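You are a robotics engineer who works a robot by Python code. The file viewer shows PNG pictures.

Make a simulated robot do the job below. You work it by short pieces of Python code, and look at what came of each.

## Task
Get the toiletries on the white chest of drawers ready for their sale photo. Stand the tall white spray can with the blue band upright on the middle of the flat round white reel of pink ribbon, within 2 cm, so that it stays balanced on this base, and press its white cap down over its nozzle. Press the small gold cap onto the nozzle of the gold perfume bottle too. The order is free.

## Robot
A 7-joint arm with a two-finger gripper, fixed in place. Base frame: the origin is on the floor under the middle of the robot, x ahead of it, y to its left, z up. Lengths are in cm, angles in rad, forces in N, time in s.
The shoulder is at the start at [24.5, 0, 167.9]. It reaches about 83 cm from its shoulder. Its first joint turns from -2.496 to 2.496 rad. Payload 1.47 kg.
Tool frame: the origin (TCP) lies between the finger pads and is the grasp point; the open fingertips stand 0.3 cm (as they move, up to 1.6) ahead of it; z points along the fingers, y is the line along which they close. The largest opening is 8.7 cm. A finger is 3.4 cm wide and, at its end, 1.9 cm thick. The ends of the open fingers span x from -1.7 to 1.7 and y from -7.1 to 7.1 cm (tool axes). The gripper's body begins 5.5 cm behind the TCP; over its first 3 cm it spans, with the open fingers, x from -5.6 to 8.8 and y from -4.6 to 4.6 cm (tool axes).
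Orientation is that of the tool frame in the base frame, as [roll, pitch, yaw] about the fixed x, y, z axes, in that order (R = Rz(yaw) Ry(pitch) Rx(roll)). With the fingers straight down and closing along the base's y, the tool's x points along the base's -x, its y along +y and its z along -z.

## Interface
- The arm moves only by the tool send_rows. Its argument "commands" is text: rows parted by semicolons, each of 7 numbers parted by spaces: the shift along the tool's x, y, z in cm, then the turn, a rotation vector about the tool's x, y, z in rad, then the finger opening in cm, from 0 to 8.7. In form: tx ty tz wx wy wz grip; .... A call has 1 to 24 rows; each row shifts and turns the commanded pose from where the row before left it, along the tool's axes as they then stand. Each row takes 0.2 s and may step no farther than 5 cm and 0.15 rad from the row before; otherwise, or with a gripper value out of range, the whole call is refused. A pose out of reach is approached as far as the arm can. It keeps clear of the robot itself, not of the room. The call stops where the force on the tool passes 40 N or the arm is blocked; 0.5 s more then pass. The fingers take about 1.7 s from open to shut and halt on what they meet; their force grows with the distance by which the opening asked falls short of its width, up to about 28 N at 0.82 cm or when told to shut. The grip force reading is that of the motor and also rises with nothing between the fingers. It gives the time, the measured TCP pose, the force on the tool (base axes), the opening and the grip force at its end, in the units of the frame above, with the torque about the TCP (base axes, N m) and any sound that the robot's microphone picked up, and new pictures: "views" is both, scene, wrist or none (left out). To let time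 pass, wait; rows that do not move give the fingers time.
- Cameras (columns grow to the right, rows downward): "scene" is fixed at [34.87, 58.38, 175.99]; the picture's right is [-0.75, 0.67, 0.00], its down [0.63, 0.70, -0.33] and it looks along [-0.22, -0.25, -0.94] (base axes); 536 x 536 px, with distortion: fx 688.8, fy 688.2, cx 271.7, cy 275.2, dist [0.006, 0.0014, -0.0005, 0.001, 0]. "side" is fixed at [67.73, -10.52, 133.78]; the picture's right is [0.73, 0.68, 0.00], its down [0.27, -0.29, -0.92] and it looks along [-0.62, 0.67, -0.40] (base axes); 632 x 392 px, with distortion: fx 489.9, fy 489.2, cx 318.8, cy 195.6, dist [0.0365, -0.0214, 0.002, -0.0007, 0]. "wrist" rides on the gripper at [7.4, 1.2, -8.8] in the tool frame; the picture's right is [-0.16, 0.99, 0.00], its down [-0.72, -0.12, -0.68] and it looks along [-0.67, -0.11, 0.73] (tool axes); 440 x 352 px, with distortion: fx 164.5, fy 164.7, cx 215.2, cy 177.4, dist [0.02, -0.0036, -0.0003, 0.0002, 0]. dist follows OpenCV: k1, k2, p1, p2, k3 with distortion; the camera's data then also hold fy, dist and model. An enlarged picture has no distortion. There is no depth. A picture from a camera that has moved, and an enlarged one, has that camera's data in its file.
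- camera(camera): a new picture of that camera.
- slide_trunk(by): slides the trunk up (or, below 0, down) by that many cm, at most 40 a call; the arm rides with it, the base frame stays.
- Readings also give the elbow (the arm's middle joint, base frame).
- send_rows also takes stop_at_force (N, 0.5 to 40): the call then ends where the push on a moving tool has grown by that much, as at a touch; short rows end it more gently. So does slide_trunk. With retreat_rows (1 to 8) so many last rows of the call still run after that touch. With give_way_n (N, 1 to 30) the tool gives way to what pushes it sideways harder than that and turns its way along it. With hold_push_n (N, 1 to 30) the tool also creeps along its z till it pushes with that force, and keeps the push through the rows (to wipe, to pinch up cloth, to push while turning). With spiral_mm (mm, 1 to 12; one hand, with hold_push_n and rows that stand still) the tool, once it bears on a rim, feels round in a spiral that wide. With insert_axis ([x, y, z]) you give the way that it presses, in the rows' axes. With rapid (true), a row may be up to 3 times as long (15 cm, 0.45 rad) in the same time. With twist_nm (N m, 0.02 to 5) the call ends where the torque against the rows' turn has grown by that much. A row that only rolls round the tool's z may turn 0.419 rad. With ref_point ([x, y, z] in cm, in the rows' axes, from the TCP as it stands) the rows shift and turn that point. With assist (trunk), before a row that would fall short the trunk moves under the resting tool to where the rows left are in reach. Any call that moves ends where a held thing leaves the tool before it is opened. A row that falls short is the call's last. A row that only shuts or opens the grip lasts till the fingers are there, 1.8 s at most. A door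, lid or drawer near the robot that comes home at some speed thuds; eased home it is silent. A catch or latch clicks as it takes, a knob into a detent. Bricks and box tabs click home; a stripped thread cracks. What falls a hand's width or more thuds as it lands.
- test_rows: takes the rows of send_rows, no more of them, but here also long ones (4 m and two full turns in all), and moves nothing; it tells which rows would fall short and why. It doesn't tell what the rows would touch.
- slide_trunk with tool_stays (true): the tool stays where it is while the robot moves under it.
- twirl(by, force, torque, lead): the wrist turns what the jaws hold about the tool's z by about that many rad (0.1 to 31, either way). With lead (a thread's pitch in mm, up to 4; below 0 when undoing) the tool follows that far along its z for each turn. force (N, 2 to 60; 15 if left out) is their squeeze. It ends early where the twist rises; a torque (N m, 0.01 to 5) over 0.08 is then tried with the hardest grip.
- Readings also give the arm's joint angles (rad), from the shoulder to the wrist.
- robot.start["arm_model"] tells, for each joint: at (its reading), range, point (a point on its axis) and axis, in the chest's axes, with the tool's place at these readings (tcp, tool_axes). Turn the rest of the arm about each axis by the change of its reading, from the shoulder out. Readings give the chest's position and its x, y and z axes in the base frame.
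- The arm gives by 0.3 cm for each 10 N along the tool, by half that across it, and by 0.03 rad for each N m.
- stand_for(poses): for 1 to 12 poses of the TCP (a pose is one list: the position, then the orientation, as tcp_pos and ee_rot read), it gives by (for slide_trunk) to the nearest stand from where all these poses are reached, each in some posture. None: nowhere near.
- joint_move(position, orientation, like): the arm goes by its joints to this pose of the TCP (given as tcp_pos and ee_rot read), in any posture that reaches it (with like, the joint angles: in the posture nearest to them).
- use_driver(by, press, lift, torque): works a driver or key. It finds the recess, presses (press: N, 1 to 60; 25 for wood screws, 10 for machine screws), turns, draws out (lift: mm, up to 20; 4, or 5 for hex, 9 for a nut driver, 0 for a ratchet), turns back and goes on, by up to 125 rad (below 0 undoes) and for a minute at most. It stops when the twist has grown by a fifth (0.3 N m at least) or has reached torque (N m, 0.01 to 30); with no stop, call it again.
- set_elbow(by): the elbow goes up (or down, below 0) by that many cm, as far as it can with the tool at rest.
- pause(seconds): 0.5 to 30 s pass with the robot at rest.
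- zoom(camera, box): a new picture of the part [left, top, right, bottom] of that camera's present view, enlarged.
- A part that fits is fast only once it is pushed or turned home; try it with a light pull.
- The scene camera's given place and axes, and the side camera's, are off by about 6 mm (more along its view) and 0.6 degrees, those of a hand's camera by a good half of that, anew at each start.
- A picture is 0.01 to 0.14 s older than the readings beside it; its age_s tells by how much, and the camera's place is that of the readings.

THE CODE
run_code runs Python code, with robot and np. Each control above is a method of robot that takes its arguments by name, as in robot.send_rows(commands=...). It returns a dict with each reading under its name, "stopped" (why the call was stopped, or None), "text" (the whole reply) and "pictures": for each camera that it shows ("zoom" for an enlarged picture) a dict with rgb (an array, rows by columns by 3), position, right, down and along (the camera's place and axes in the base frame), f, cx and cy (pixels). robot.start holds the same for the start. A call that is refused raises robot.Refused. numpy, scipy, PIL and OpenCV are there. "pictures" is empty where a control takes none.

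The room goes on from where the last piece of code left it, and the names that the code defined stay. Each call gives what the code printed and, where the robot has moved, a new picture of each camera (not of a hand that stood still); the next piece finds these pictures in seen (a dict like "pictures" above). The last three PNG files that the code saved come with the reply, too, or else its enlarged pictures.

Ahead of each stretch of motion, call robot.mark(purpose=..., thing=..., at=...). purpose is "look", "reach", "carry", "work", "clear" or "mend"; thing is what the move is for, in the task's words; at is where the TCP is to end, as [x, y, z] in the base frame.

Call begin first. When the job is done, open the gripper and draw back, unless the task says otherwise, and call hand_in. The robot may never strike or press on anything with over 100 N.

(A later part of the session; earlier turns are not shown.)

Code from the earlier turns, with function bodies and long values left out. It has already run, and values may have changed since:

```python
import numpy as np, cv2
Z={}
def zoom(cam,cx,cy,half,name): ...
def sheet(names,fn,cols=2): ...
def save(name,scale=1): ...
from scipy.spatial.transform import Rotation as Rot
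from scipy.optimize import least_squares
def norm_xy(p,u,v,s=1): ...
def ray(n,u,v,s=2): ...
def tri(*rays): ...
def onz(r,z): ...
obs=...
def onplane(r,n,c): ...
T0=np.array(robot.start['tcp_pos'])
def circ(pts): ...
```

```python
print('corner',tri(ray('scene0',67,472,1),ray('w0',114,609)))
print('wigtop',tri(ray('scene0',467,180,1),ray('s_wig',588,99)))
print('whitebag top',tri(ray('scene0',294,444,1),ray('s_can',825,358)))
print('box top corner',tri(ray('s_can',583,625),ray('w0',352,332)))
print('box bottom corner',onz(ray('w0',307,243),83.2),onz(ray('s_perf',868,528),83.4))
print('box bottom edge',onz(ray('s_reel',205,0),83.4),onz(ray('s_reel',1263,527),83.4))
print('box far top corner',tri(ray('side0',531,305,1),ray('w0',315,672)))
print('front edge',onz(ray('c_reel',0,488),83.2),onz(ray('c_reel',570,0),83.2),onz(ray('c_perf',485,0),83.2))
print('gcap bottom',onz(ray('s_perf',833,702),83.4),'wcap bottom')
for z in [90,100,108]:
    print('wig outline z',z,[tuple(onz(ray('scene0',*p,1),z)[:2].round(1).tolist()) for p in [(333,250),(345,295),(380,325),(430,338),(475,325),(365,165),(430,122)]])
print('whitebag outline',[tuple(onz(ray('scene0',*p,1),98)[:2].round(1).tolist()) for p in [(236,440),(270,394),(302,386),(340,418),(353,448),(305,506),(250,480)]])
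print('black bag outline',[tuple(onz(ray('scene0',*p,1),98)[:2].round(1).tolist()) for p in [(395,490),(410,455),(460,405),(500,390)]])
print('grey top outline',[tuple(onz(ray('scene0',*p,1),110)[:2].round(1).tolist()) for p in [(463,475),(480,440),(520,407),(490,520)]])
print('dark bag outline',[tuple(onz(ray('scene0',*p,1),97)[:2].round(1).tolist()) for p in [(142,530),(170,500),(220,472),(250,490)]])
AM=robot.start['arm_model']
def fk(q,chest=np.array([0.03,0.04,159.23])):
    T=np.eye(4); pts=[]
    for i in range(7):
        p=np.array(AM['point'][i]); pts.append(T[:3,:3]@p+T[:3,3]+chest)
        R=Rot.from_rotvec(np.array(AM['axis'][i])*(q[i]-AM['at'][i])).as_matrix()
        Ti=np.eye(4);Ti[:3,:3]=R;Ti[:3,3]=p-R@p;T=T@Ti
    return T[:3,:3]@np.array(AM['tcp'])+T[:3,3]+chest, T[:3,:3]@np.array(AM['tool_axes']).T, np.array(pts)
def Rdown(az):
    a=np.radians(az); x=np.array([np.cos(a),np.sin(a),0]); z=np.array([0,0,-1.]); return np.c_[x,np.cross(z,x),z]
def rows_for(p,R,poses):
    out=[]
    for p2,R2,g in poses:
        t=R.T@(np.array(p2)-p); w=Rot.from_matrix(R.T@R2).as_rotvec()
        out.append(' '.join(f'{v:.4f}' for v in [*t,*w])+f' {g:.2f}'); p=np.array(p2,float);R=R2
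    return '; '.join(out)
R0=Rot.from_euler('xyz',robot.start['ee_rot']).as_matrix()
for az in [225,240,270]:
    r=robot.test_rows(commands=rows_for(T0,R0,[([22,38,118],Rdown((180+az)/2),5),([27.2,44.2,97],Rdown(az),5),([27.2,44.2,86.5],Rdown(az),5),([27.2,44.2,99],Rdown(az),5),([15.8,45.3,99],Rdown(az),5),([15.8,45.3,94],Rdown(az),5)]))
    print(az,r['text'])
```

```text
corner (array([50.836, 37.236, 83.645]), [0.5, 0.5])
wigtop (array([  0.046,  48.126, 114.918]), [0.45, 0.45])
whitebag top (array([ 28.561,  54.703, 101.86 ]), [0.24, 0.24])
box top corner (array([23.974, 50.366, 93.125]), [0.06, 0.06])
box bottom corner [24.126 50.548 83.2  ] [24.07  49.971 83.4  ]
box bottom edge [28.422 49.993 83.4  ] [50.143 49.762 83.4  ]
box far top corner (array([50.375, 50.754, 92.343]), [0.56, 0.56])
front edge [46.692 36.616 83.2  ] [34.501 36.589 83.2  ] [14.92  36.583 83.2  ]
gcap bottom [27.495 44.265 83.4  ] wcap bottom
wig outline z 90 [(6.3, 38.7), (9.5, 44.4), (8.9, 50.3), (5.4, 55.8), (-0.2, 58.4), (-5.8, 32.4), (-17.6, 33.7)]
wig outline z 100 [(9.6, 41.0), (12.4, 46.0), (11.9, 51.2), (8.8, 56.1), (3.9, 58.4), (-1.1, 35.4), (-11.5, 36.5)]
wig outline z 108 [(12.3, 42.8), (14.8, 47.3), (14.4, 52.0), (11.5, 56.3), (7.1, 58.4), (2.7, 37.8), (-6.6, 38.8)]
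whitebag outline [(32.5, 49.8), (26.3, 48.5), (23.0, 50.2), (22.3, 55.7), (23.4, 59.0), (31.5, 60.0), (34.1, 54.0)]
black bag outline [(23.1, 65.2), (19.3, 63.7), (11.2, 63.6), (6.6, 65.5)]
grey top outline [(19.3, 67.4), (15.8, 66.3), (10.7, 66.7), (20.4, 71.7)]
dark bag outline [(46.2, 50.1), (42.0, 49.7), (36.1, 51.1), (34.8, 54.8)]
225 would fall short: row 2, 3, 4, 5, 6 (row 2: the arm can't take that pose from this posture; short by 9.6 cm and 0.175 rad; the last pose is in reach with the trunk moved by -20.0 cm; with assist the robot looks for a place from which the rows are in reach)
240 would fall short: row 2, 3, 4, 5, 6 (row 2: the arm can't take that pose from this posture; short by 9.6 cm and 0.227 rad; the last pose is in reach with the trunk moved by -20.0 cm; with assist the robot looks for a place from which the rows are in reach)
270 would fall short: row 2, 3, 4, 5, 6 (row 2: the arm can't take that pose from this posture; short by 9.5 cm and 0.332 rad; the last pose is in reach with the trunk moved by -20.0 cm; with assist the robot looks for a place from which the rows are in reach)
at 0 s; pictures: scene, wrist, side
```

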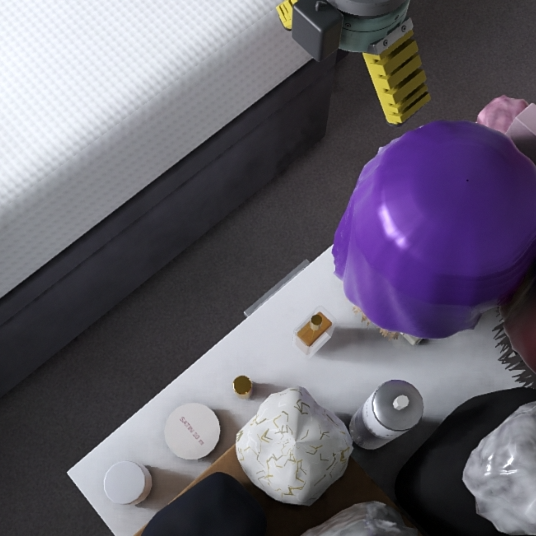

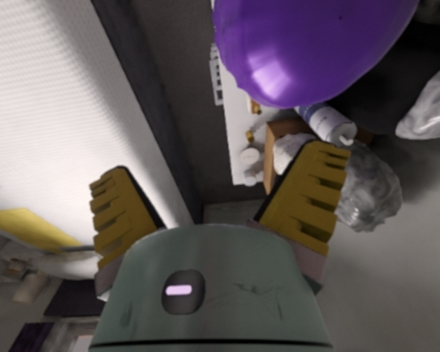

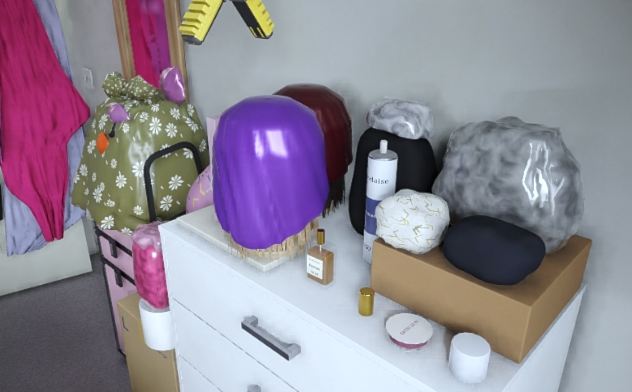

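```python
lo=np.array(AM['range'])[:,0]; hi=np.array(AM['range'])[:,1]
sc=np.array([np.linalg.norm(a) for a in AM['axis']])
def Rt(az,tilt):
    # tilt>0: fingers swing toward the camera's side (az)
    return Rdown(az)@Rot.from_rotvec([0,np.radians(tilt),0]).as_matrix()
def ik(p,R,dz,q0):
    ch=np.array([0.03,0.04,159.23+dz])
    def f(q):
        P,Q,_=fk(q,ch); return np.r_[P-p,30*Rot.from_matrix(Q@R.T).as_rotvec(),0.05*(q-q0)*sc]
    s=least_squares(f,np.clip(q0,lo+1e-3,hi-1e-3),bounds=(lo,hi))
    return s.x,np.linalg.norm(s.fun[:6]),fk(s.x,ch)[2]
q0=np.array(AM['at'])
print(Rt(90,45))
for dz in [-20,-28,-36]:
    print('dz',dz)
    for nm,p,R in [('g45',[27.2,44.2,86.3],Rt(90,45)),('p45',[15.8,45.3,94],Rt(90,45)),('g270',[27.2,44.2,86.3],Rt(270,-20)),('canT',[18.3,59.1,104],Rt(90,0)),('canTup',[18.3,59.1,124],Rt(90,0)),('canS',[18.3,59.1,103],Rt(90,90)),('reelS',[35.7,44,105],Rt(90,90)),('reelT',[35.7,44,113],Rt(90,0)),('wT0',[45.8,43.6,86],Rt(0,0)),('w45',[45.8,43.6,86],Rt(90,45))]:
        q,e,pts=ik(np.array(p),R,dz,q0); print(' ',nm,q,round(e,2),pts[3])
zoom('scene',295,445,75,'c_bag'); save('c_bag',1)
zoom('scene',420,230,116,'c_wig'); save('c_wig',1)
zoom('wrist',310,80,80,'w_wig'); save('w_wig',2)
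```

```text
[[ 0.     1.     0.   ]
 [ 0.707 -0.     0.707]
 [ 0.707  0.    -0.707]]
dz -20
  g45 [ 1.999 -0.129  0.101 -0.202  0.236  0.161 -0.592] 0.06 [ 27.306  20.077 110.662]
  p45 [ 2.038 -0.039  0.544 -0.297 -0.942  0.243 -0.193] 0.0 [ 15.098  18.825 115.316]
  g270 [ 2.077 -0.22   0.28  -0.092 -0.564  0.26  -3.002] 3.2 [ 25.836  25.407 117.471]
  canT [ 1.669 -0.369  0.114 -0.196 -0.098  0.564  0.074] 12.64 [ 21.097  28.848 126.29 ]
  canTup [ 1.799 -0.419  0.232 -0.264 -0.184  0.681  0.086] 14.63 [ 21.198  28.999 130.471]
  canS [ 1.68  -0.215  0.101 -0.196  0.077 -0.029 -0.237] 4.57 [ 21.365  24.423 115.444]
  reelS [ 1.271  0.009 -0.566 -0.297  0.895 -0.064  0.27 ] 0.0 [ 33.004  13.403 114.784]
  reelT [ 2.293 -0.419  0.325 -0.187 -0.214  0.681 -0.198] 0.72 [ 32.412  27.673 130.96 ]
  wT0 [ 1.99  -0.245 -0.039  0.061 -2.862 -0.12  -2.294] 9.76 [ 33.666  23.733 117.191]
  w45 [ 2.461 -0.159  0.053 -0.191  0.642  0.261 -1.209] 4.63 [ 38.332  16.711 112.004]
dz -28
  g45 [ 2.461 -0.012  0.56  -0.297 -0.648  0.27  -0.76 ] 2.34 [ 22.511  20.429 107.084]
  p45 [ 1.982 -0.09   0.628 -0.297 -1.181  0.313 -0.032] 3.11 [ 13.711  20.105 111.347]
  g270 [ 2.342 -0.248  0.459 -0.075 -0.691  0.332 -3.002] 0.0 [ 28.272  25.989 113.993]
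  canT [ 1.671 -0.419  0.115 -0.198 -0.073  0.617  0.084] 12.04 [ 21.172  29.192 122.075]
  canTup [ 2.043 -0.419  0.448 -0.275 -0.38   0.681  0.104] 18.95 [ 21.607  27.711 123.815]
  canS [ 1.668 -0.268  0.078 -0.18   0.327 -0.012 -0.434] 0.73 [ 21.992  26.512 110.818]
  reelS [ 2.461 -0.009  0.574 -0.297 -2.517 -0.185  1.316] 2.89 [ 22.268  20.483 107.425]
  reelT [ 2.461 -0.419  0.482 -0.198 -0.341  0.681 -0.14 ] 6.63 [ 32.019  26.499 124.089]
  wT0 [ 1.923 -0.294 -0.085  0.059 -2.862 -0.185 -2.279] 6.77 [ 33.956  25.236 112.636]
  w45 [ 2.461 -0.177  0.073 -0.257  0.505  0.354 -0.986] 0.0 [ 38.646  17.809 105.081]
dz -36
  g45 [ 2.43  -0.074  0.628 -0.297 -0.812  0.339 -0.588] 5.66 [ 23.052  22.455 102.838]
  p45 [ 1.913 -0.195  0.628 -0.297 -1.156  0.425  0.075] 5.8 [ 13.335  22.059 107.273]
  g270 [ 2.461 -0.367  0.559  0.01  -0.548  0.334 -2.806] 0.0 [ 29.757  26.283 114.064]
  canT [ 1.72  -0.419  0.162 -0.255 -0.12   0.681  0.08 ] 13.08 [ 21.097  29.148 114.203]
  canTup [ 2.227 -0.419  0.619 -0.286 -0.541  0.681  0.106] 23.93 [ 21.836  25.774 117.302]
  canS [ 1.978 -0.22   0.454 -0.297 -0.533  0.135 -0.191] 0.0 [ 18.584  24.932 104.403]
  reelS [ 2.461 -0.06   0.628 -0.297 -2.862 -0.182  1.665] 5.01 [ 23.372  22.187 102.429]
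  reelT [ 2.461 -0.419  0.534 -0.223 -0.456  0.681 -0.137] 13.28 [ 30.425  26.335 116.525]
  wT0 [ 1.843 -0.34  -0.146  0.048 -2.862 -0.259 -2.279] 5.08 [ 33.94   26.127 108.27 ]
  w45 [ 1.908 -0.188 -0.394 -0.297  1.126  0.401 -0.64 ] 0.0 [ 39.611  16.211 101.593]
at 0 s; pictures: c_bag.png, c_wig.png, w_wig.png
```

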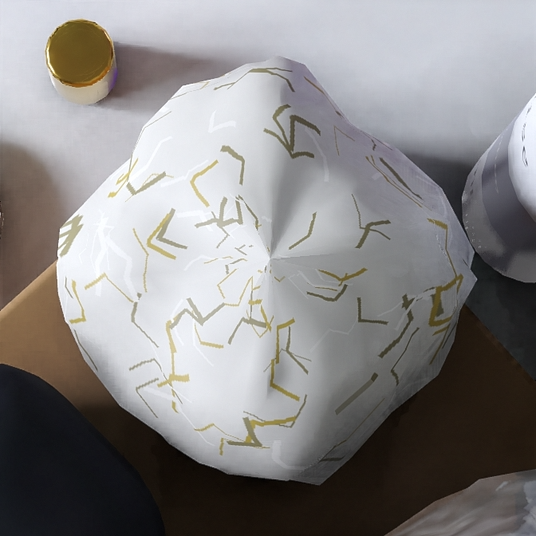

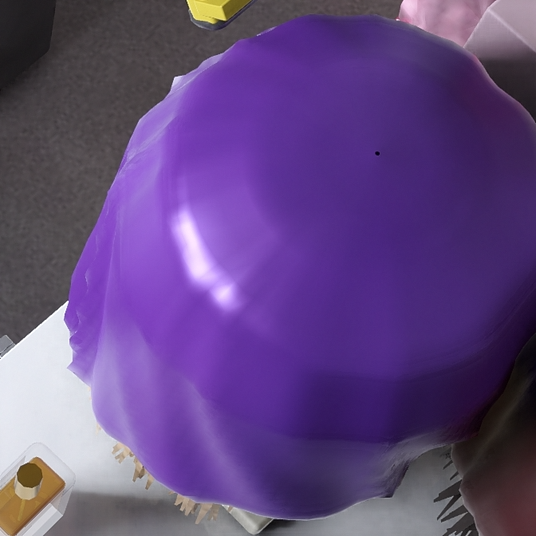

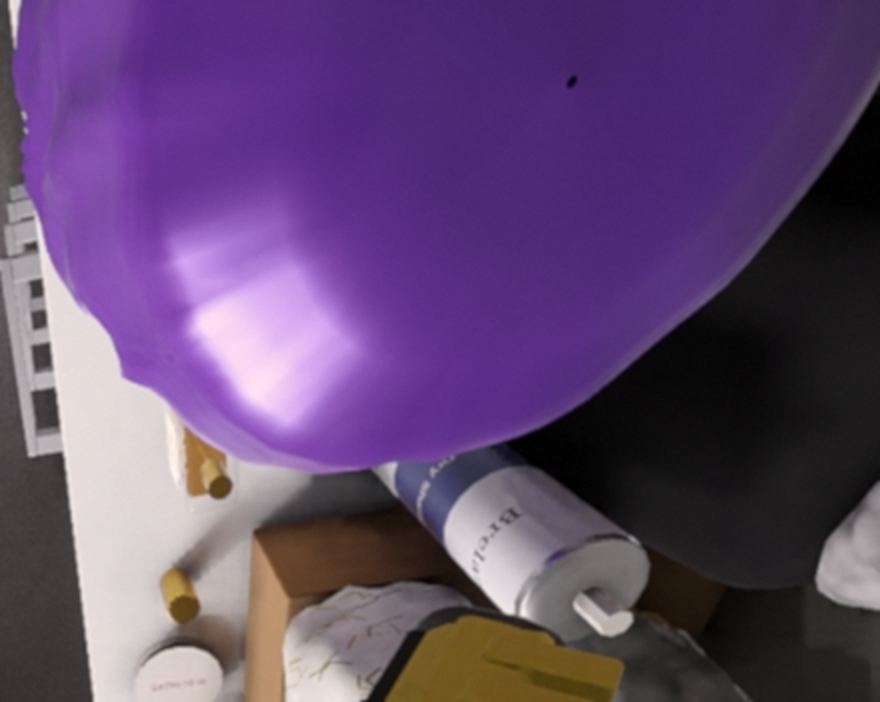

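```python
import time
def pose6(p,R): return [float(v) for v in [*p,*Rot.from_matrix(R).as_euler('xyz')]]
import warnings; warnings.filterwarnings('ignore')
t=time.time()
r=robot.stand_for(poses=[pose6([27.2,44.2,86.3],Rt(90,45))]); print({k:v for k,v in r.items() if k!='pictures'},time.time()-t)
keys=[('g45',[27.2,44.2,86.3],Rt(90,45)),('g60',[27.2,44.2,86.3],Rt(90,60)),('p45',[15.8,45.3,94],Rt(90,45)),('canT',[18.3,59.1,104],Rt(90,0)),('canS',[18.3,59.1,103],Rt(90,90)),('reelS',[35.7,44,105],Rt(90,90)),('reelT',[35.7,44,111],Rt(90,0)),('wT',[45.8,43.6,86],Rt(0,0)),('w45',[45.8,43.6,86],Rt(90,45)),('wS',[45.8,43.6,86],Rt(90,90))]
for nm,p,R in keys:
    out=[]
    for dz in [10,-25,-60]:
        r=robot.stand_for(poses=[pose6(np.array(p)-[0,0,dz],R)]); b=r.get('by'); out.append(None if b is None else b+dz)
    print(nm,out,round(time.time()-t,1))
    if time.time()-t>90: break
```

```text
{'stopped': None, 'text': 'by: -30.0', 'by': -30.0} 0.18200325965881348
g45 [-30.0, -35.0, -60.0] 0.8
g60 [-30.0, -35.0, -50.0] 1.6
p45 [-30.0, -25.0, -50.0] 2.1
canT [None, None, None] 2.6
canS [-40.0, -35.0, -60.0] 3.2
reelS [-20.0, -25.0, -60.0] 3.7
reelT [-20.0, -15.0, None] 4.3
wT [-50.0, -45.0, -60.0] 4.9
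w45 [-40.0, -35.0, -60.0] 5.7
wS [-50.0, -45.0, -60.0] 6.2
at 0 s; pictures: scene, wrist, side
```

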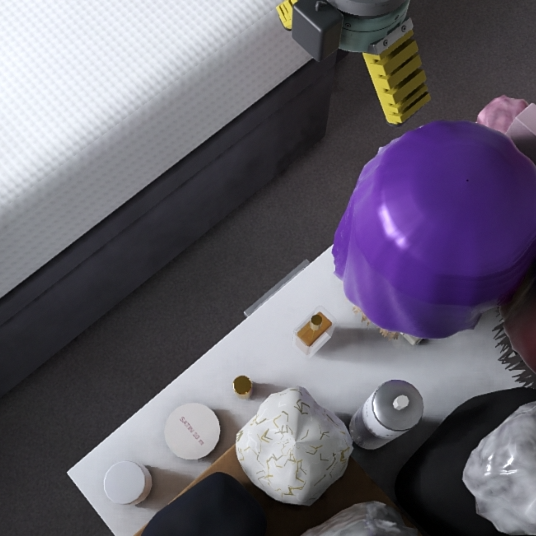

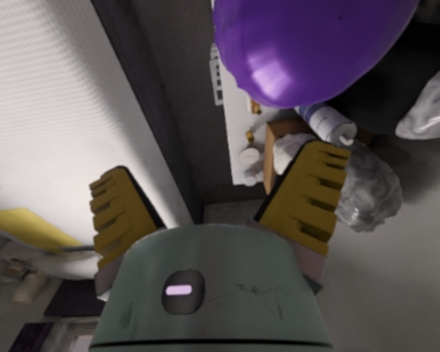

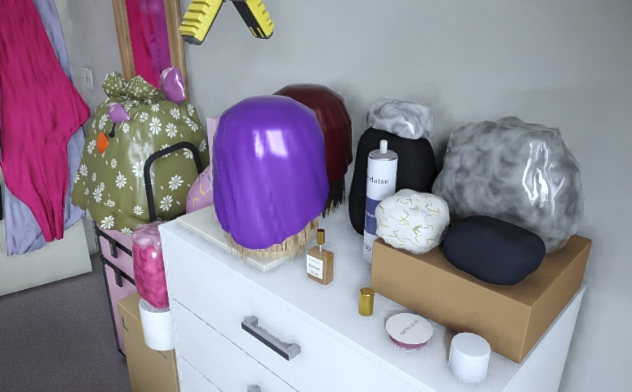

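```python
def vtest(poses,dz,p=None,R=None):
    p=T0 if p is None else p; R=R0 if R is None else R
    return robot.test_rows(commands=rows_for(p,R,[(np.array(a,float)-[0,0,dz],b,5) for a,b in poses]))['text']
for dz in [-32,-38,-44]:
  for tl in [30,45,60]:
    Rg=Rt(90,tl); Rs=Rt(90,90)
    P=[([27.2,41,94],Rg),([27.2,44.2,86.3],Rg),([26,43,99],Rg),([15.8,45.3,99],Rg),([15.8,45.3,93.5],Rg),([17,43,101],Rg),([18.3,50,105],Rs),([18.3,59.1,103],Rs),([18.3,59.1,118],Rs),([20,46,118],Rs),([35.7,44,108],Rs),([35.7,44,104],Rs),([35.7,36,104],Rs)]
    print(dz,tl,vtest(P,dz))
```

```text
-32 30 would fall short: row 1, 2, 3, 4, 5, 6, 7, 8, 9, 10, 11, 12, 13 (row 1: joint 3, 4, 6 at its end (1 is at the shoulder); short by 20.3 cm and 1.536 rad; another posture of the arm reaches the last pose; with assist the robot looks for a place from which the rows are in reach)
-32 45 would fall short: row 1, 2, 3, 4, 5, 6, 7, 8, 9, 10, 11, 12, 13 (row 1: joint 3, 4, 6 at its end (1 is at the shoulder); short by 20.7 cm and 1.641 rad; another posture of the arm reaches the last pose; with assist the robot looks for a place from which the rows are in reach)
-32 60 would fall short: row 1, 2, 3, 4, 5, 6, 7, 8, 9, 10, 11, 12, 13 (row 1: joint 3, 4, 6 at its end (1 is at the shoulder); short by 20.9 cm and 1.78 rad; another posture of the arm reaches the last pose; with assist the robot looks for a place from which the rows are in reach)
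-38 30 would fall short: row 1, 2, 3, 4, 5, 6, 7, 8, 9, 10, 11, 12, 13 (row 1: joint 3, 4, 6 at its end (1 is at the shoulder); short by 21.2 cm and 1.536 rad; the last pose is in reach with the trunk moved by 5.0 cm; with assist the robot looks for a place from which the rows are in reach)
-38 45 would fall short: row 1, 2, 3, 4, 5, 6, 7, 8, 9, 10, 11, 12, 13 (row 1: joint 3, 4, 6 at its end (1 is at the shoulder); short by 21.6 cm and 1.658 rad; the last pose is in reach with the trunk moved by 5.0 cm; with assist the robot looks for a place from which the rows are in reach)
-38 60 would fall short: row 1, 2, 3, 4, 5, 6, 7, 8, 9, 10, 11, 12, 13 (row 1: joint 3, 4, 6 at its end (1 is at the shoulder); short by 21.8 cm and 1.78 rad; the last pose is in reach with the trunk moved by 5.0 cm; with assist the robot looks for a place from which the rows are in reach)
-44 30 would fall short: row 1, 2, 3, 4, 5, 6, 7, 8, 9, 10, 11, 12, 13 (row 1: joint 3, 4, 6 at its end (1 is at the shoulder); short by 23.7 cm and 1.553 rad; the last pose is in reach with the trunk moved by 10.0 cm; with assist the robot looks for a place from which the rows are in reach)
-44 45 would fall short: row 1, 2, 3, 4, 5, 6, 7, 8, 9, 10, 11, 12, 13 (row 1: joint 3, 4, 6 at its end (1 is at the shoulder); short by 24.0 cm and 1.658 rad; the last pose is in reach with the trunk moved by 10.0 cm; with assist the robot looks for a place from which the rows are in reach)
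-44 60 would fall short: row 1, 2, 3, 4, 5, 6, 7, 8, 9, 10, 11, 12, 13 (row 1: joint 3, 4, 6 at its end (1 is at the shoulder); short by 24.1 cm and 1.78 rad; the last pose is in reach with the trunk moved by 10.0 cm; with assist the robot looks for a place from which the rows are in reach)
at 0 s; pictures: scene, wrist, side
```

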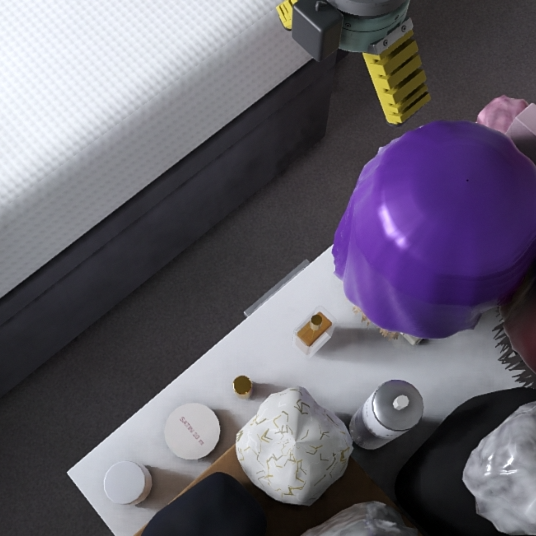

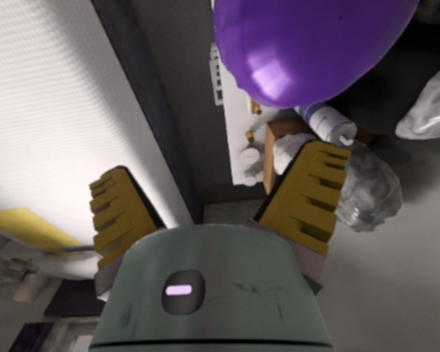

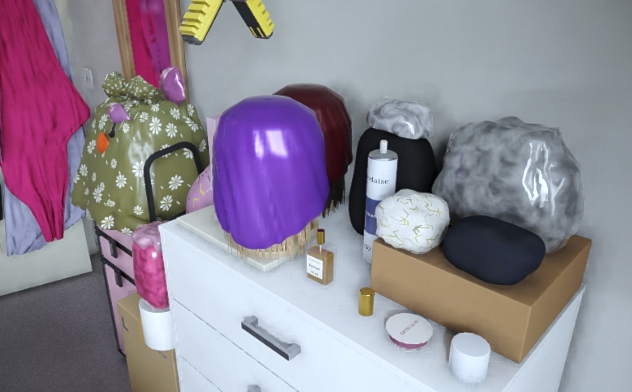

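```python
def Rx(a): c,s=np.cos(a),np.sin(a); return np.array([[1,0,0],[0,c,-s],[0,s,c]])
def Ry(a): c,s=np.cos(a),np.sin(a); return np.array([[c,0,s],[0,1,0],[-s,0,c]])
def Rz(a): c,s=np.cos(a),np.sin(a); return np.array([[c,-s,0],[s,c,0],[0,0,1]])
def fk(q,cz=159.23):
    p=np.array([24.5,0,cz]); R=Rz(-q[0]); pts=[p.copy()]
    for M,n in [(Ry(-q[1]),3),(Rx(-q[2]),2),(Ry(-q[3]),4),(Rz(-q[4]),1),(Ry(-q[5]),2)]:
        for i in range(n):
            R=R@M; p=p-4.7*R[:,2]; pts.append(p)
    R=R@Ry(-q[5])@Rz(-q[6]); p=p-18.2*R[:,2]
    return p,R@RT,np.array(pts)
RT=np.eye(3)
P,Q,pts=fk(q0,0); print(P,pts); print(Q)
RT=Q.T@np.array(AM['tool_axes']).T; print(RT)
```

```text
[  6.146  36.513 -33.78 ] [[ 24.5     0.      0.   ]
 [ 24.676   1.072  -4.573]
 [ 25.018   3.157  -8.771]
 [ 25.508   6.143 -12.367]
 [ 23.368   9.056 -15.371]
 [ 19.302  10.936 -16.793]
 [ 15.572  13.753 -17.291]
 [ 12.49   17.27  -16.823]
 [ 10.312  21.194 -15.429]
 [  9.221  25.199 -13.223]
 [  8.13   29.203 -11.018]
 [  6.919  33.649 -11.943]
 [  6.138  36.522 -15.58 ]]
[[ 1.    -0.001 -0.   ]
 [ 0.001  1.     0.001]
 [ 0.    -0.001  1.   ]]
[[-1.  0. -0.]
 [ 0.  1.  0.]
 [ 0.  0. -1.]]
at 0 s; pictures: none, as the robot has not moved
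```

```python
RT=np.diag([-1.,1,-1])
def ik(p,R,dz,qs,m=0.03,w=0.02):
    l=lo+m/sc;h=hi-m/sc
    def f(q):
        P,Q,_=fk(q,159.4+dz); return np.r_[P-p,30*Rot.from_matrix(Q@R.T).as_rotvec(),w*(q-qs)*sc]
    s=least_squares(f,np.clip(qs,l+1e-3,h-1e-3),bounds=(l,h),max_nfev=40)
    return s.x,np.linalg.norm(s.fun[:6])
def zrange(p,R,qs,m=0.04):
    l=np.r_[lo+m/sc,-96];h=np.r_[hi-m/sc,27]; out=[]
    if qs[0]>0: l[0]=0.3
    else: h[0]=-0.3
    for tgt in [27,-96]:
        def f(x):
            P,Q,_=fk(x[:7],159.4+x[7]); return np.r_[P-p,30*Rot.from_matrix(Q@R.T).as_rotvec(),0.02*(x[7]-tgt)]
        s=least_squares(f,np.clip(np.r_[qs,-35],l+1e-3,h-1e-3),bounds=(l,h),max_nfev=80,x_scale=np.r_[1/sc,30])
        out.append((round(s.x[7],1).item(),round(np.linalg.norm(s.fun[:6]),1).item(),s.x[:7].round(2).tolist()))
    return out
qA=np.array([1.7,-0.15,0,-0.22,0,0.3,-0.2])
keys=[('g30',[27.2,44.2,86.3],Rt(90,30)),('g45',[27.2,44.2,86.3],Rt(90,45)),('g0',[27.2,44.2,86.3],Rt(180,0)),('p45',[15.8,45.3,94],Rt(90,45)),('canT',[18.3,59.1,104],Rt(90,0)),('canS',[18.3,59.1,103],Rt(90,90)),('reelS',[35.7,44,105],Rt(90,90)),('reelT',[35.7,44,111],Rt(90,0)),('reel45',[35.7,44,111],Rt(90,45)),('wT',[45.8,43.6,86],Rt(0,0)),('w45',[45.8,43.6,86],Rt(90,45)),('wS',[45.8,43.6,86],Rt(70,90))]
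for nm,p,R in keys: print(nm,*zrange(np.array(p),R,qA))
```

```text
g30 (-14.1, 0.0, [1.65, -0.26, -0.0, 0.01, 0.2, 0.07, -0.26]) (-27.7, 0.1, [2.42, -0.04, 0.56, -0.29, -0.85, 0.35, -0.55])
g45 (-14.0, 0.0, [1.66, -0.23, -0.0, 0.02, 2.81, 0.07, -2.88]) (-24.3, 0.0, [2.42, 0.0, 0.44, -0.29, -0.34, 0.23, -0.86])
g0 (-23.8, 0.0, [1.63, -0.38, -0.0, -0.01, 0.0, 0.39, -1.63]) (-45.1, 0.0, [0.79, -0.41, -0.6, -0.15, 0.36, 0.67, -1.8])
p45 (-7.9, 0.0, [1.3, -0.25, 0.01, 0.02, -2.1, 0.08, 2.3]) (-21.6, 0.1, [0.38, 0.03, -0.61, -0.29, 0.57, 0.29, 1.12])
canT (-21.3, 8.8, [1.47, -0.41, -0.0, -0.15, 0.0, 0.55, 0.1]) (-21.5, 8.8, [1.47, -0.41, 0.0, -0.15, -0.0, 0.55, 0.1])
canS (-20.2, 0.0, [1.41, -0.32, 0.01, 0.05, 0.23, -0.28, -0.16]) (-37.0, 0.1, [2.28, -0.14, 0.61, -0.2, 1.93, -0.02, -2.96])
reelS (-7.4, 0.0, [2.0, -0.2, -0.02, 0.05, 2.65, 0.41, -2.93]) (-16.2, 0.0, [1.69, -0.02, -0.18, -0.29, 2.82, 0.15, -2.49])
reelT (-1.4, 0.8, [1.73, -0.32, -0.06, -0.13, 0.06, 0.49, -0.26]) (-1.6, 0.7, [1.73, -0.32, -0.06, -0.13, 0.06, 0.49, -0.26])
reel45 (9.4, 0.0, [1.93, -0.24, -0.01, 0.02, -1.17, -0.1, 0.89]) (-1.1, 0.0, [0.91, -0.41, -0.61, 0.25, -1.07, -0.23, 0.82])
wT (-34.7, 0.2, [2.03, -0.41, -0.0, -0.1, 0.0, 0.54, 1.12]) (-42.5, 0.1, [2.03, -0.41, -0.0, -0.2, 0.0, 0.67, 1.12])
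w45 (-19.5, 0.0, [2.2, -0.28, -0.02, 0.02, 1.38, 0.16, -1.84]) (-36.9, 0.1, [1.49, -0.08, -0.61, -0.29, 1.43, 0.3, -0.4])
wS (-27.7, 0.0, [2.1, -0.22, -0.01, 0.05, -0.21, -0.38, 0.1]) (-41.1, 0.0, [0.97, 0.14, -0.61, -0.29, 2.25, -0.23, -0.69])
at 0 s; pictures: none, as the robot has not moved
```

```python
from scipy.interpolate import PchipInterpolator
from scipy.spatial.transform import Slerp
def path(wps,step=3.0,ang=0.11,nmax=24,ease=True):
    # wps: list of (p,R,grip), the first is the present pose; smooth curve through them
    P=np.array([w[0] for w in wps],float); Rs=Rot.from_matrix([w[1] for w in wps]); G=[w[2] for w in wps]
    c=[max(np.linalg.norm(P[i+1]-P[i])/step,(Rs[i].inv()*Rs[i+1]).magnitude()/ang,1e-3) for i in range(len(P)-1)]
    s=np.r_[0,np.cumsum(c)]; n=int(min(nmax,np.ceil(s[-1])+(2 if ease else 0)))
    w=np.ones(n)
    if ease and n>=4: w[0]=w[-1]=0.35; w[1]=w[-2]=0.75
    u=np.minimum(np.cumsum(w)/w.sum()*s[-1],s[-1])
    f=PchipInterpolator(s,P); sl=Slerp(s,Rs)
    return [(f(x),sl(x).as_matrix(),float(np.interp(x,s,G))) for x in u]
Rg=Rt(90,45)
mid=Slerp([0,1],Rot.from_matrix([R0,Rg]))
for zend in [104,106,108]:
    pl=path([(T0,R0,8.7),([18,38,117],mid(0.4).as_matrix(),7),([27.2,43,zend],Rg,5.2)],step=2.5,ang=0.1)
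    print(zend,len(pl),robot.test_rows(commands=rows_for(T0,R0,pl))['text'])
q=q0.copy()
for p,R,g in pl:
    q,e=ik(p,R,0,q,m=0.0); print(p,q,round(e,2))
```

```text
104 20 would fall short: row 2, 3, 4, 5, 6, 7, 8, 9, 11 (row 2: joint 3, 4, 6 at its end (1 is at the shoulder); short by 0.9 cm and 0.035 rad; another posture of the arm reaches the last pose; with assist the robot looks for a place from which the rows are in reach)
106 20 would fall short: row 2, 3, 4, 5, 6, 7, 8, 9, 11 (row 2: joint 3, 4, 6 at its end (1 is at the shoulder); short by 0.9 cm and 0.035 rad; another posture of the arm reaches the last pose; with assist the robot looks for a place from which the rows are in reach)
108 20 would fall short: row 2, 3, 4, 5, 6, 7, 8, 9, 11 (row 2: joint 3, 4, 6 at its end (1 is at the shoulder); short by 0.9 cm and 0.035 rad; another posture of the arm reaches the last pose; with assist the robot looks for a place from which the rows are in reach)
[  6.818  36.576 125.194] [ 1.756 -0.217  0.598 -0.297 -0.97   0.676 -1.322] 0.0
[  8.251  36.669 124.207] [ 1.828 -0.19   0.628 -0.297 -1.036  0.65  -1.328] 0.36
[ 10.109  36.821 122.919] [ 1.891 -0.169  0.628 -0.297 -1.038  0.623 -1.313] 1.21
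[ 11.887  37.002 121.668] [ 1.956 -0.148  0.628 -0.297 -1.036  0.594 -1.303] 1.9
[ 13.564  37.21  120.463] [ 2.024 -0.126  0.628 -0.297 -1.031  0.565 -1.296] 2.41
[ 15.121  37.439 119.308] [ 2.093 -0.104  0.628 -0.297 -1.022  0.535 -1.292] 2.76
[ 16.538  37.688 118.211] [ 2.16  -0.082  0.628 -0.297 -1.01   0.505 -1.291] 2.96
[ 17.793  37.951 117.179] [ 2.226 -0.059  0.628 -0.297 -0.993  0.475 -1.292] 3.04
[ 18.923  38.236 116.198] [ 2.291 -0.037  0.628 -0.297 -0.973  0.445 -1.295] 2.99
[ 20.022  38.559 115.241] [ 2.357 -0.014  0.628 -0.297 -0.948  0.415 -1.306] 2.81
[ 21.084  38.919 114.307] [ 2.424  0.009  0.628 -0.297 -0.917  0.387 -1.324] 2.5
[ 22.1    39.315 113.4  ] [ 2.461  0.026  0.628 -0.297 -0.9    0.36  -1.304] 2.14
[ 23.061  39.744 112.524] [ 2.461  0.023  0.595 -0.297 -0.808  0.341 -1.248] 2.16
[ 23.958  40.205 111.681] [ 2.461  0.018  0.551 -0.297 -0.676  0.323 -1.206] 2.0
[ 24.782  40.697 110.873] [ 2.461  0.017  0.512 -0.297 -0.556  0.303 -1.169] 1.63
[ 25.523  41.218 110.105] [ 2.461  0.017  0.481 -0.297 -0.451  0.283 -1.134] 1.1
[ 26.173  41.766 109.378] [ 2.461  0.02   0.457 -0.297 -0.361  0.263 -1.099] 0.43
[ 26.722  42.34  108.695] [ 2.461  0.017  0.433 -0.288 -0.288  0.237 -1.039] 0.0
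[ 27.063  42.787 108.215] [ 2.461  0.009  0.413 -0.271 -0.248  0.209 -0.966] 0.0
[ 27.2  43.  108. ] [ 2.461  0.004  0.404 -0.262 -0.233  0.195 -0.93 ] 0.0
at 0 s; pictures: scene, wrist, side
```

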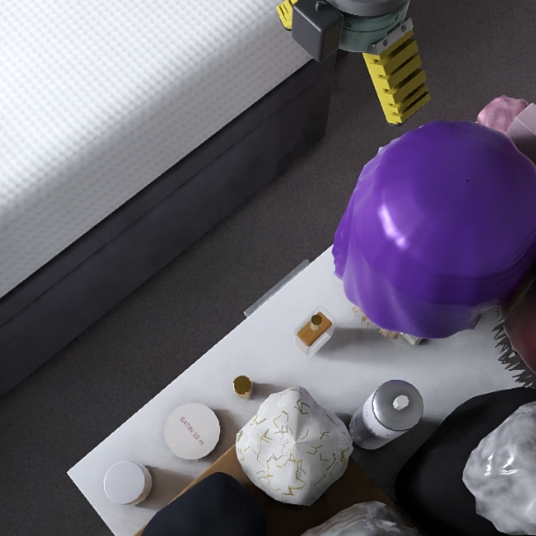

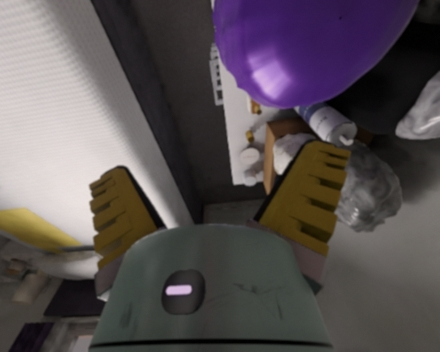

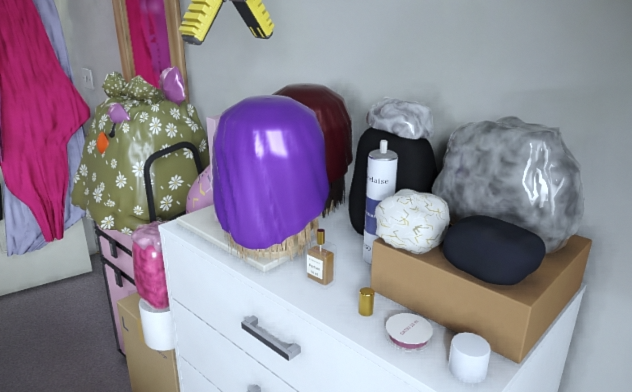

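```python
def boxpts(x,y,z,n=4):
    return np.array([[a,b,c] for a in np.linspace(*x,n) for b in np.linspace(*y,n) for c in np.linspace(*z,n)])
def cylpts(r,z0,z1,n=4):
    return np.array([[r*np.cos(a),r*np.sin(a),z] for a in np.linspace(0,2*np.pi,16,endpoint=False) for z in np.linspace(z0,z1,n)])
def hand(w):
    o=w/2+3.1
    return np.vstack([boxpts((-1.7,1.7),(w/2,o),(-3,1.2)),boxpts((-1.7,1.7),(-o,-w/2),(-3,1.2)),boxpts((-1.7,1.7),(-4.6,4.6),(-8,-4)),cylpts(4.6,-20,-5.5,6),boxpts((-5.6,0),(-1.6,1.6),(-11,-5.5)),boxpts((3,9.5),(-1,3.4),(-12,-6.5))])
def sd_box(P,a,b):
    a=np.array(a);b=np.array(b);d=np.abs(P-(a+b)/2)-(b-a)/2
    return np.linalg.norm(np.maximum(d,0),axis=1)+np.minimum(d.max(1),0)
def sd_cyl(P,c,r,z0,z1,rr=0):
    d=np.c_[np.linalg.norm(P[:,:2]-c,axis=1)-r+rr,np.abs(P[:,2]-(z0+z1)/2)-(z1-z0)/2+rr]
    return np.linalg.norm(np.maximum(d,0),axis=1)+np.minimum(d.max(1),0)-rr
OB={'wig':lambda P:sd_cyl(P,[0,48],11.3,70,115.2,7),'wbag':lambda P:sd_box(P,[25.3,51.6,96],[31.2,57.5,99])-3,
'box':lambda P:sd_box(P,[24,50,80],[51,75,93.2]),'chest':lambda P:sd_box(P,[-25,36.6,0],[51,80,83.5]),
'dbag':lambda P:sd_box(P,[38,53.5,96],[46,58,97])-3.8,'black':lambda P:sd_box(P,[10,68,80],[19,75,110])-4.5,
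'perf':lambda P:np.minimum(sd_box(P,[13,43.4,80],[18.7,47.2,92]),sd_cyl(P,[15.8,45.3],1.3,80,95.6)),'can':lambda P:sd_cyl(P,[18.3,59.1],2.7,80,108)}
def clear(pl,skip=()):
    out={}
    for p,R,g in pl:
        H=hand(g)@R.T+p
        for k,f in OB.items():
            if k not in skip: out[k]=min(out.get(k,99),round(float(f(H).min()),1))
    return out
def jpath(qa,qb,dz,n,g0,g1,p0,Ra,pe,Re):
    w=np.ones(n); w[0]=w[-1]=0.35; w[1]=w[-2]=0.75; u=np.cumsum(w)/w.sum()
    Pa,Qa,_=fk(qa,159.4+dz); Pb,Qb,_=fk(qb,159.4+dz); out=[]
    for x in u:
        P,Q,_=fk(qa+(qb-qa)*x,159.4+dz); out.append((P+(1-x)*(p0-Pa)+x*(pe-Pb),Q,g0+(g1-g0)*x))
    out[-1]=(np.array(pe),Re,g1); return out
pe=np.array([27.2,44.2,107.])
for qs in [qA,np.array([2.1,-0.1,0.3,-0.2,-0.6,0.2,-0.3])]:
    qb,e=ik(pe,Rg,0,qs); print(qb,e)
    pl=jpath(q0,qb,0,18,8.7,5.2,T0,R0,pe,Rg)
    print(np.array([p for p,_,_ in pl])[::2].T); print(clear(pl)); print(robot.test_rows(commands=rows_for(T0,R0,pl))['text'])
```

```text
[ 1.708 -0.079  0.022 -0.274  0.111  0.186 -0.214] 1.2083159653125426e-05
[[  6.198   6.687   7.71    9.302  11.527  14.424  17.996  22.202  26.332]
 [ 36.957  38.87   40.716  42.212  43.361  44.159  44.586  44.618  44.303]
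 [125.018 121.873 118.465 115.336 112.572 110.26  108.492 107.369 106.999]]
{'wig': -1.4, 'wbag': 6.3, 'box': 13.2, 'chest': 21.4, 'dbag': 9.7, 'black': 14.0, 'perf': 9.5, 'can': 7.5}
every row is in reach
[ 2.182 -0.059  0.267 -0.247 -0.113  0.177 -0.614] 4.277700250969843e-05
[[  6.302   7.246   8.641  10.438  12.707  15.5    18.836  22.691  26.422]
 [ 37.019  39.252  41.468  43.308  44.728  45.656  45.985  45.579  44.505]
 [125.131 122.555 119.779 117.202 114.83  112.651 110.644 108.79  107.287]]
{'wig': 0.0, 'wbag': 6.4, 'box': 13.3, 'chest': 21.4, 'dbag': 9.7, 'black': 12.6, 'perf': 10.3, 'can': 7.3}
every row is in reach
at 0 s; pictures: scene, wrist, side
```

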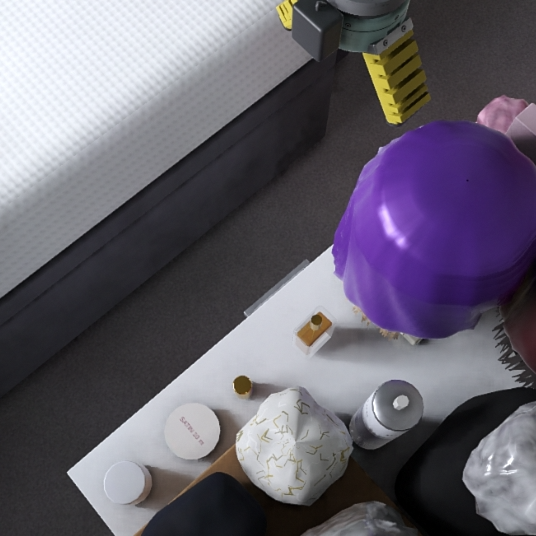

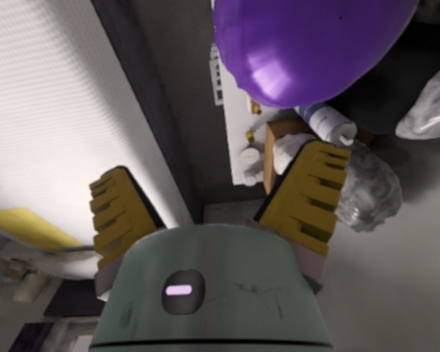

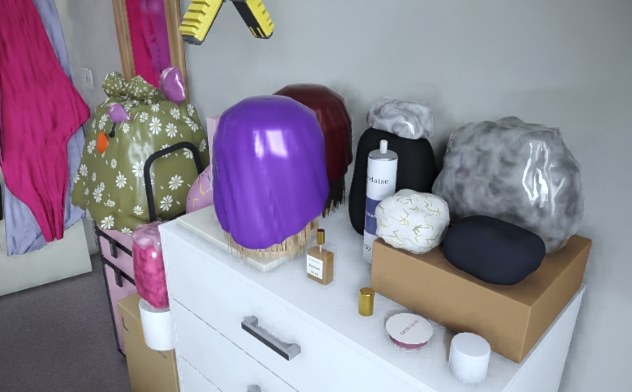

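```python
for m,tl in [([17,39.5,118],0),([17,39,117],5),([17,40,117],10),([18,41,117],12)]:
    pl=path([(T0,R0,8.7),(m,Rt(135,tl),7),(pe,Rg,5.2)],step=2.6,ang=0.11)
    print(m,tl,len(pl),clear(pl),robot.test_rows(commands=rows_for(T0,R0,pl))['text'])
```

```text
[17, 39.5, 118] 0 20 {'wig': 6.5, 'wbag': 6.7, 'box': 13.3, 'chest': 21.4, 'dbag': 9.7, 'black': 17.4, 'perf': 10.4, 'can': 10.5} every row is in reach
[17, 39, 117] 5 19 {'wig': 6.4, 'wbag': 6.7, 'box': 13.3, 'chest': 21.4, 'dbag': 9.7, 'black': 17.4, 'perf': 10.4, 'can': 10.5} every row is in reach
[17, 40, 117] 10 19 {'wig': 5.9, 'wbag': 6.7, 'box': 13.3, 'chest': 21.4, 'dbag': 9.7, 'black': 17.4, 'perf': 10.4, 'can': 10.5} every row is in reach
[18, 41, 117] 12 19 {'wig': 6.2, 'wbag': 6.7, 'box': 13.3, 'chest': 21.4, 'dbag': 9.7, 'black': 17.4, 'perf': 10.4, 'can': 10.5} every row is in reach
at 0 s; pictures: scene, wrist, side
```

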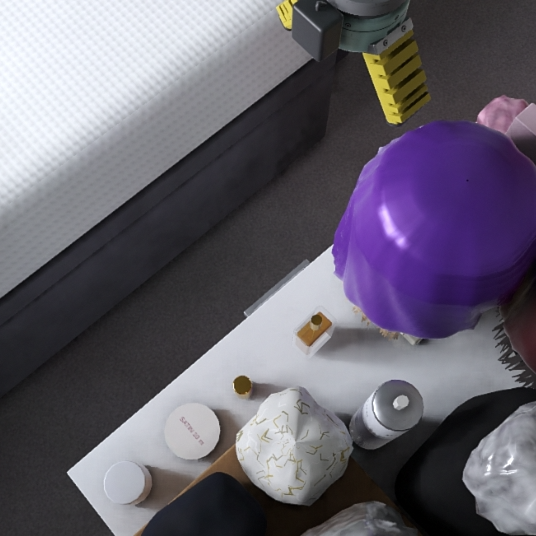

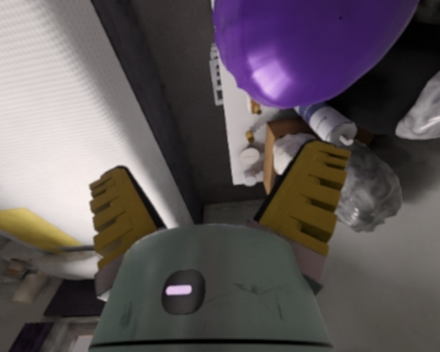

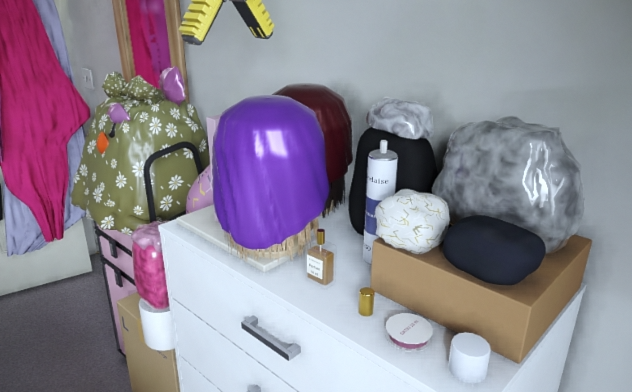

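```python
S={'p':T0.copy(),'R':R0.copy(),'g':8.7}
def upd(r):
    S['p']=np.array(r['tcp_pos'],float); S['R']=Rot.from_euler('xyz',r['ee_rot']).as_matrix(); S['r']=r; S['q']=np.array(r['joint angles']); S['dz']=r['chest position'][2]-159.23
    print(r['text']); return r
def send(pl,**kw):
    r=robot.send_rows(commands=rows_for(S['p'],S['R'],pl),**kw); S['g']=pl[-1][2]; return upd(r)
def here(): return (S['p'],S['R'],S['g'])
pl=path([(T0,R0,8.7),([17,39.5,117],Rt(135,6),7),(pe,Rg,5.2)],step=2.6,ang=0.11)
robot.mark(purpose='reach',thing='small gold cap',at=[27.2,44.2,86.5])
r=send(pl)
```

```text
clock: 4.3
tcp_pos: [27.24, 44.13, 106.86]
ee_rot: [3.141, -0.781, 1.573]
ft_force: [0.4, 0.4, 0.2]
ft_torque: [0.0, -0.02, -0.01]
width: 5.33
grip_force: 3.7
joint angles: [2.48, -0.03, 0.384, -0.215, -0.248, 0.164, -0.838]
elbow: [22.09, 15.86, 129.22]
joints allow a turn about the tool's z of: [3.84, -5.76]
trunk travel left (down, up): [-96.9, 27.1]
chest position: [0.03, 0.04, 159.23]
chest axes: [[1.0, 0.0, 0.0], [0.0, 1.0, 0.0], [0.0, 0.0, 1.0]]
at 4 s; pictures: scene, wrist, side
```

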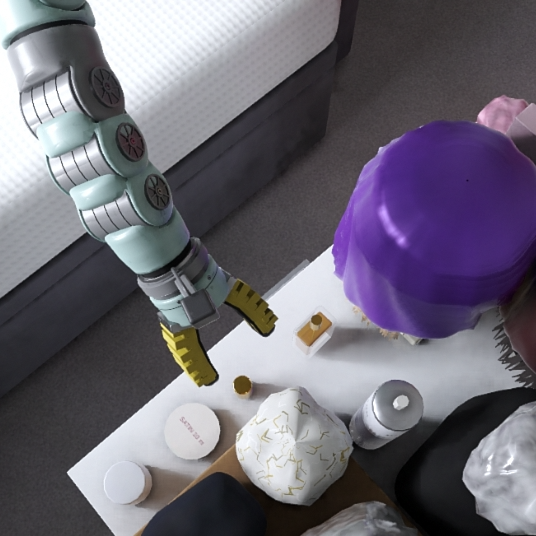

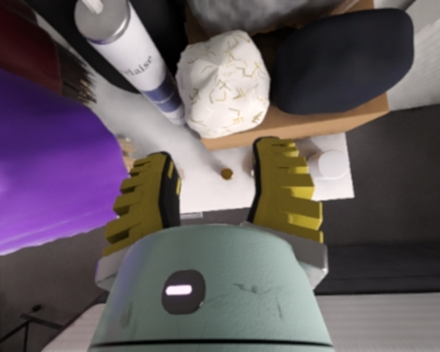

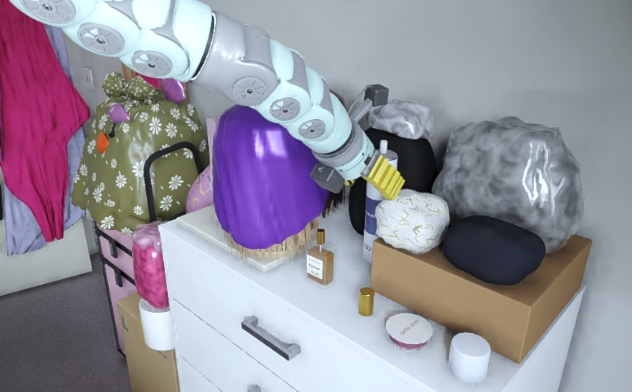

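```python
POSE={'w0':(T0,R0),'w1':(T0,R0),'w_wig':(T0,R0),'wrist0':(T0,R0),'s_grip':(T0,R0),'c_grip':(T0,R0)}
def zs(cam,cx,cy,half,name,s=2):
    zoom(cam,cx,cy,half,name); POSE[name]=(S['p'].copy(),S['R'].copy()); save(name,s)
zs('scene',205,320,80,'c1_grip'); zs('side',365,140,65,'s1_grip'); zs('wrist',285,160,60,'w2')
```

```text
at 4 s; pictures: c1_grip.png, s1_grip.png, w2.png
```

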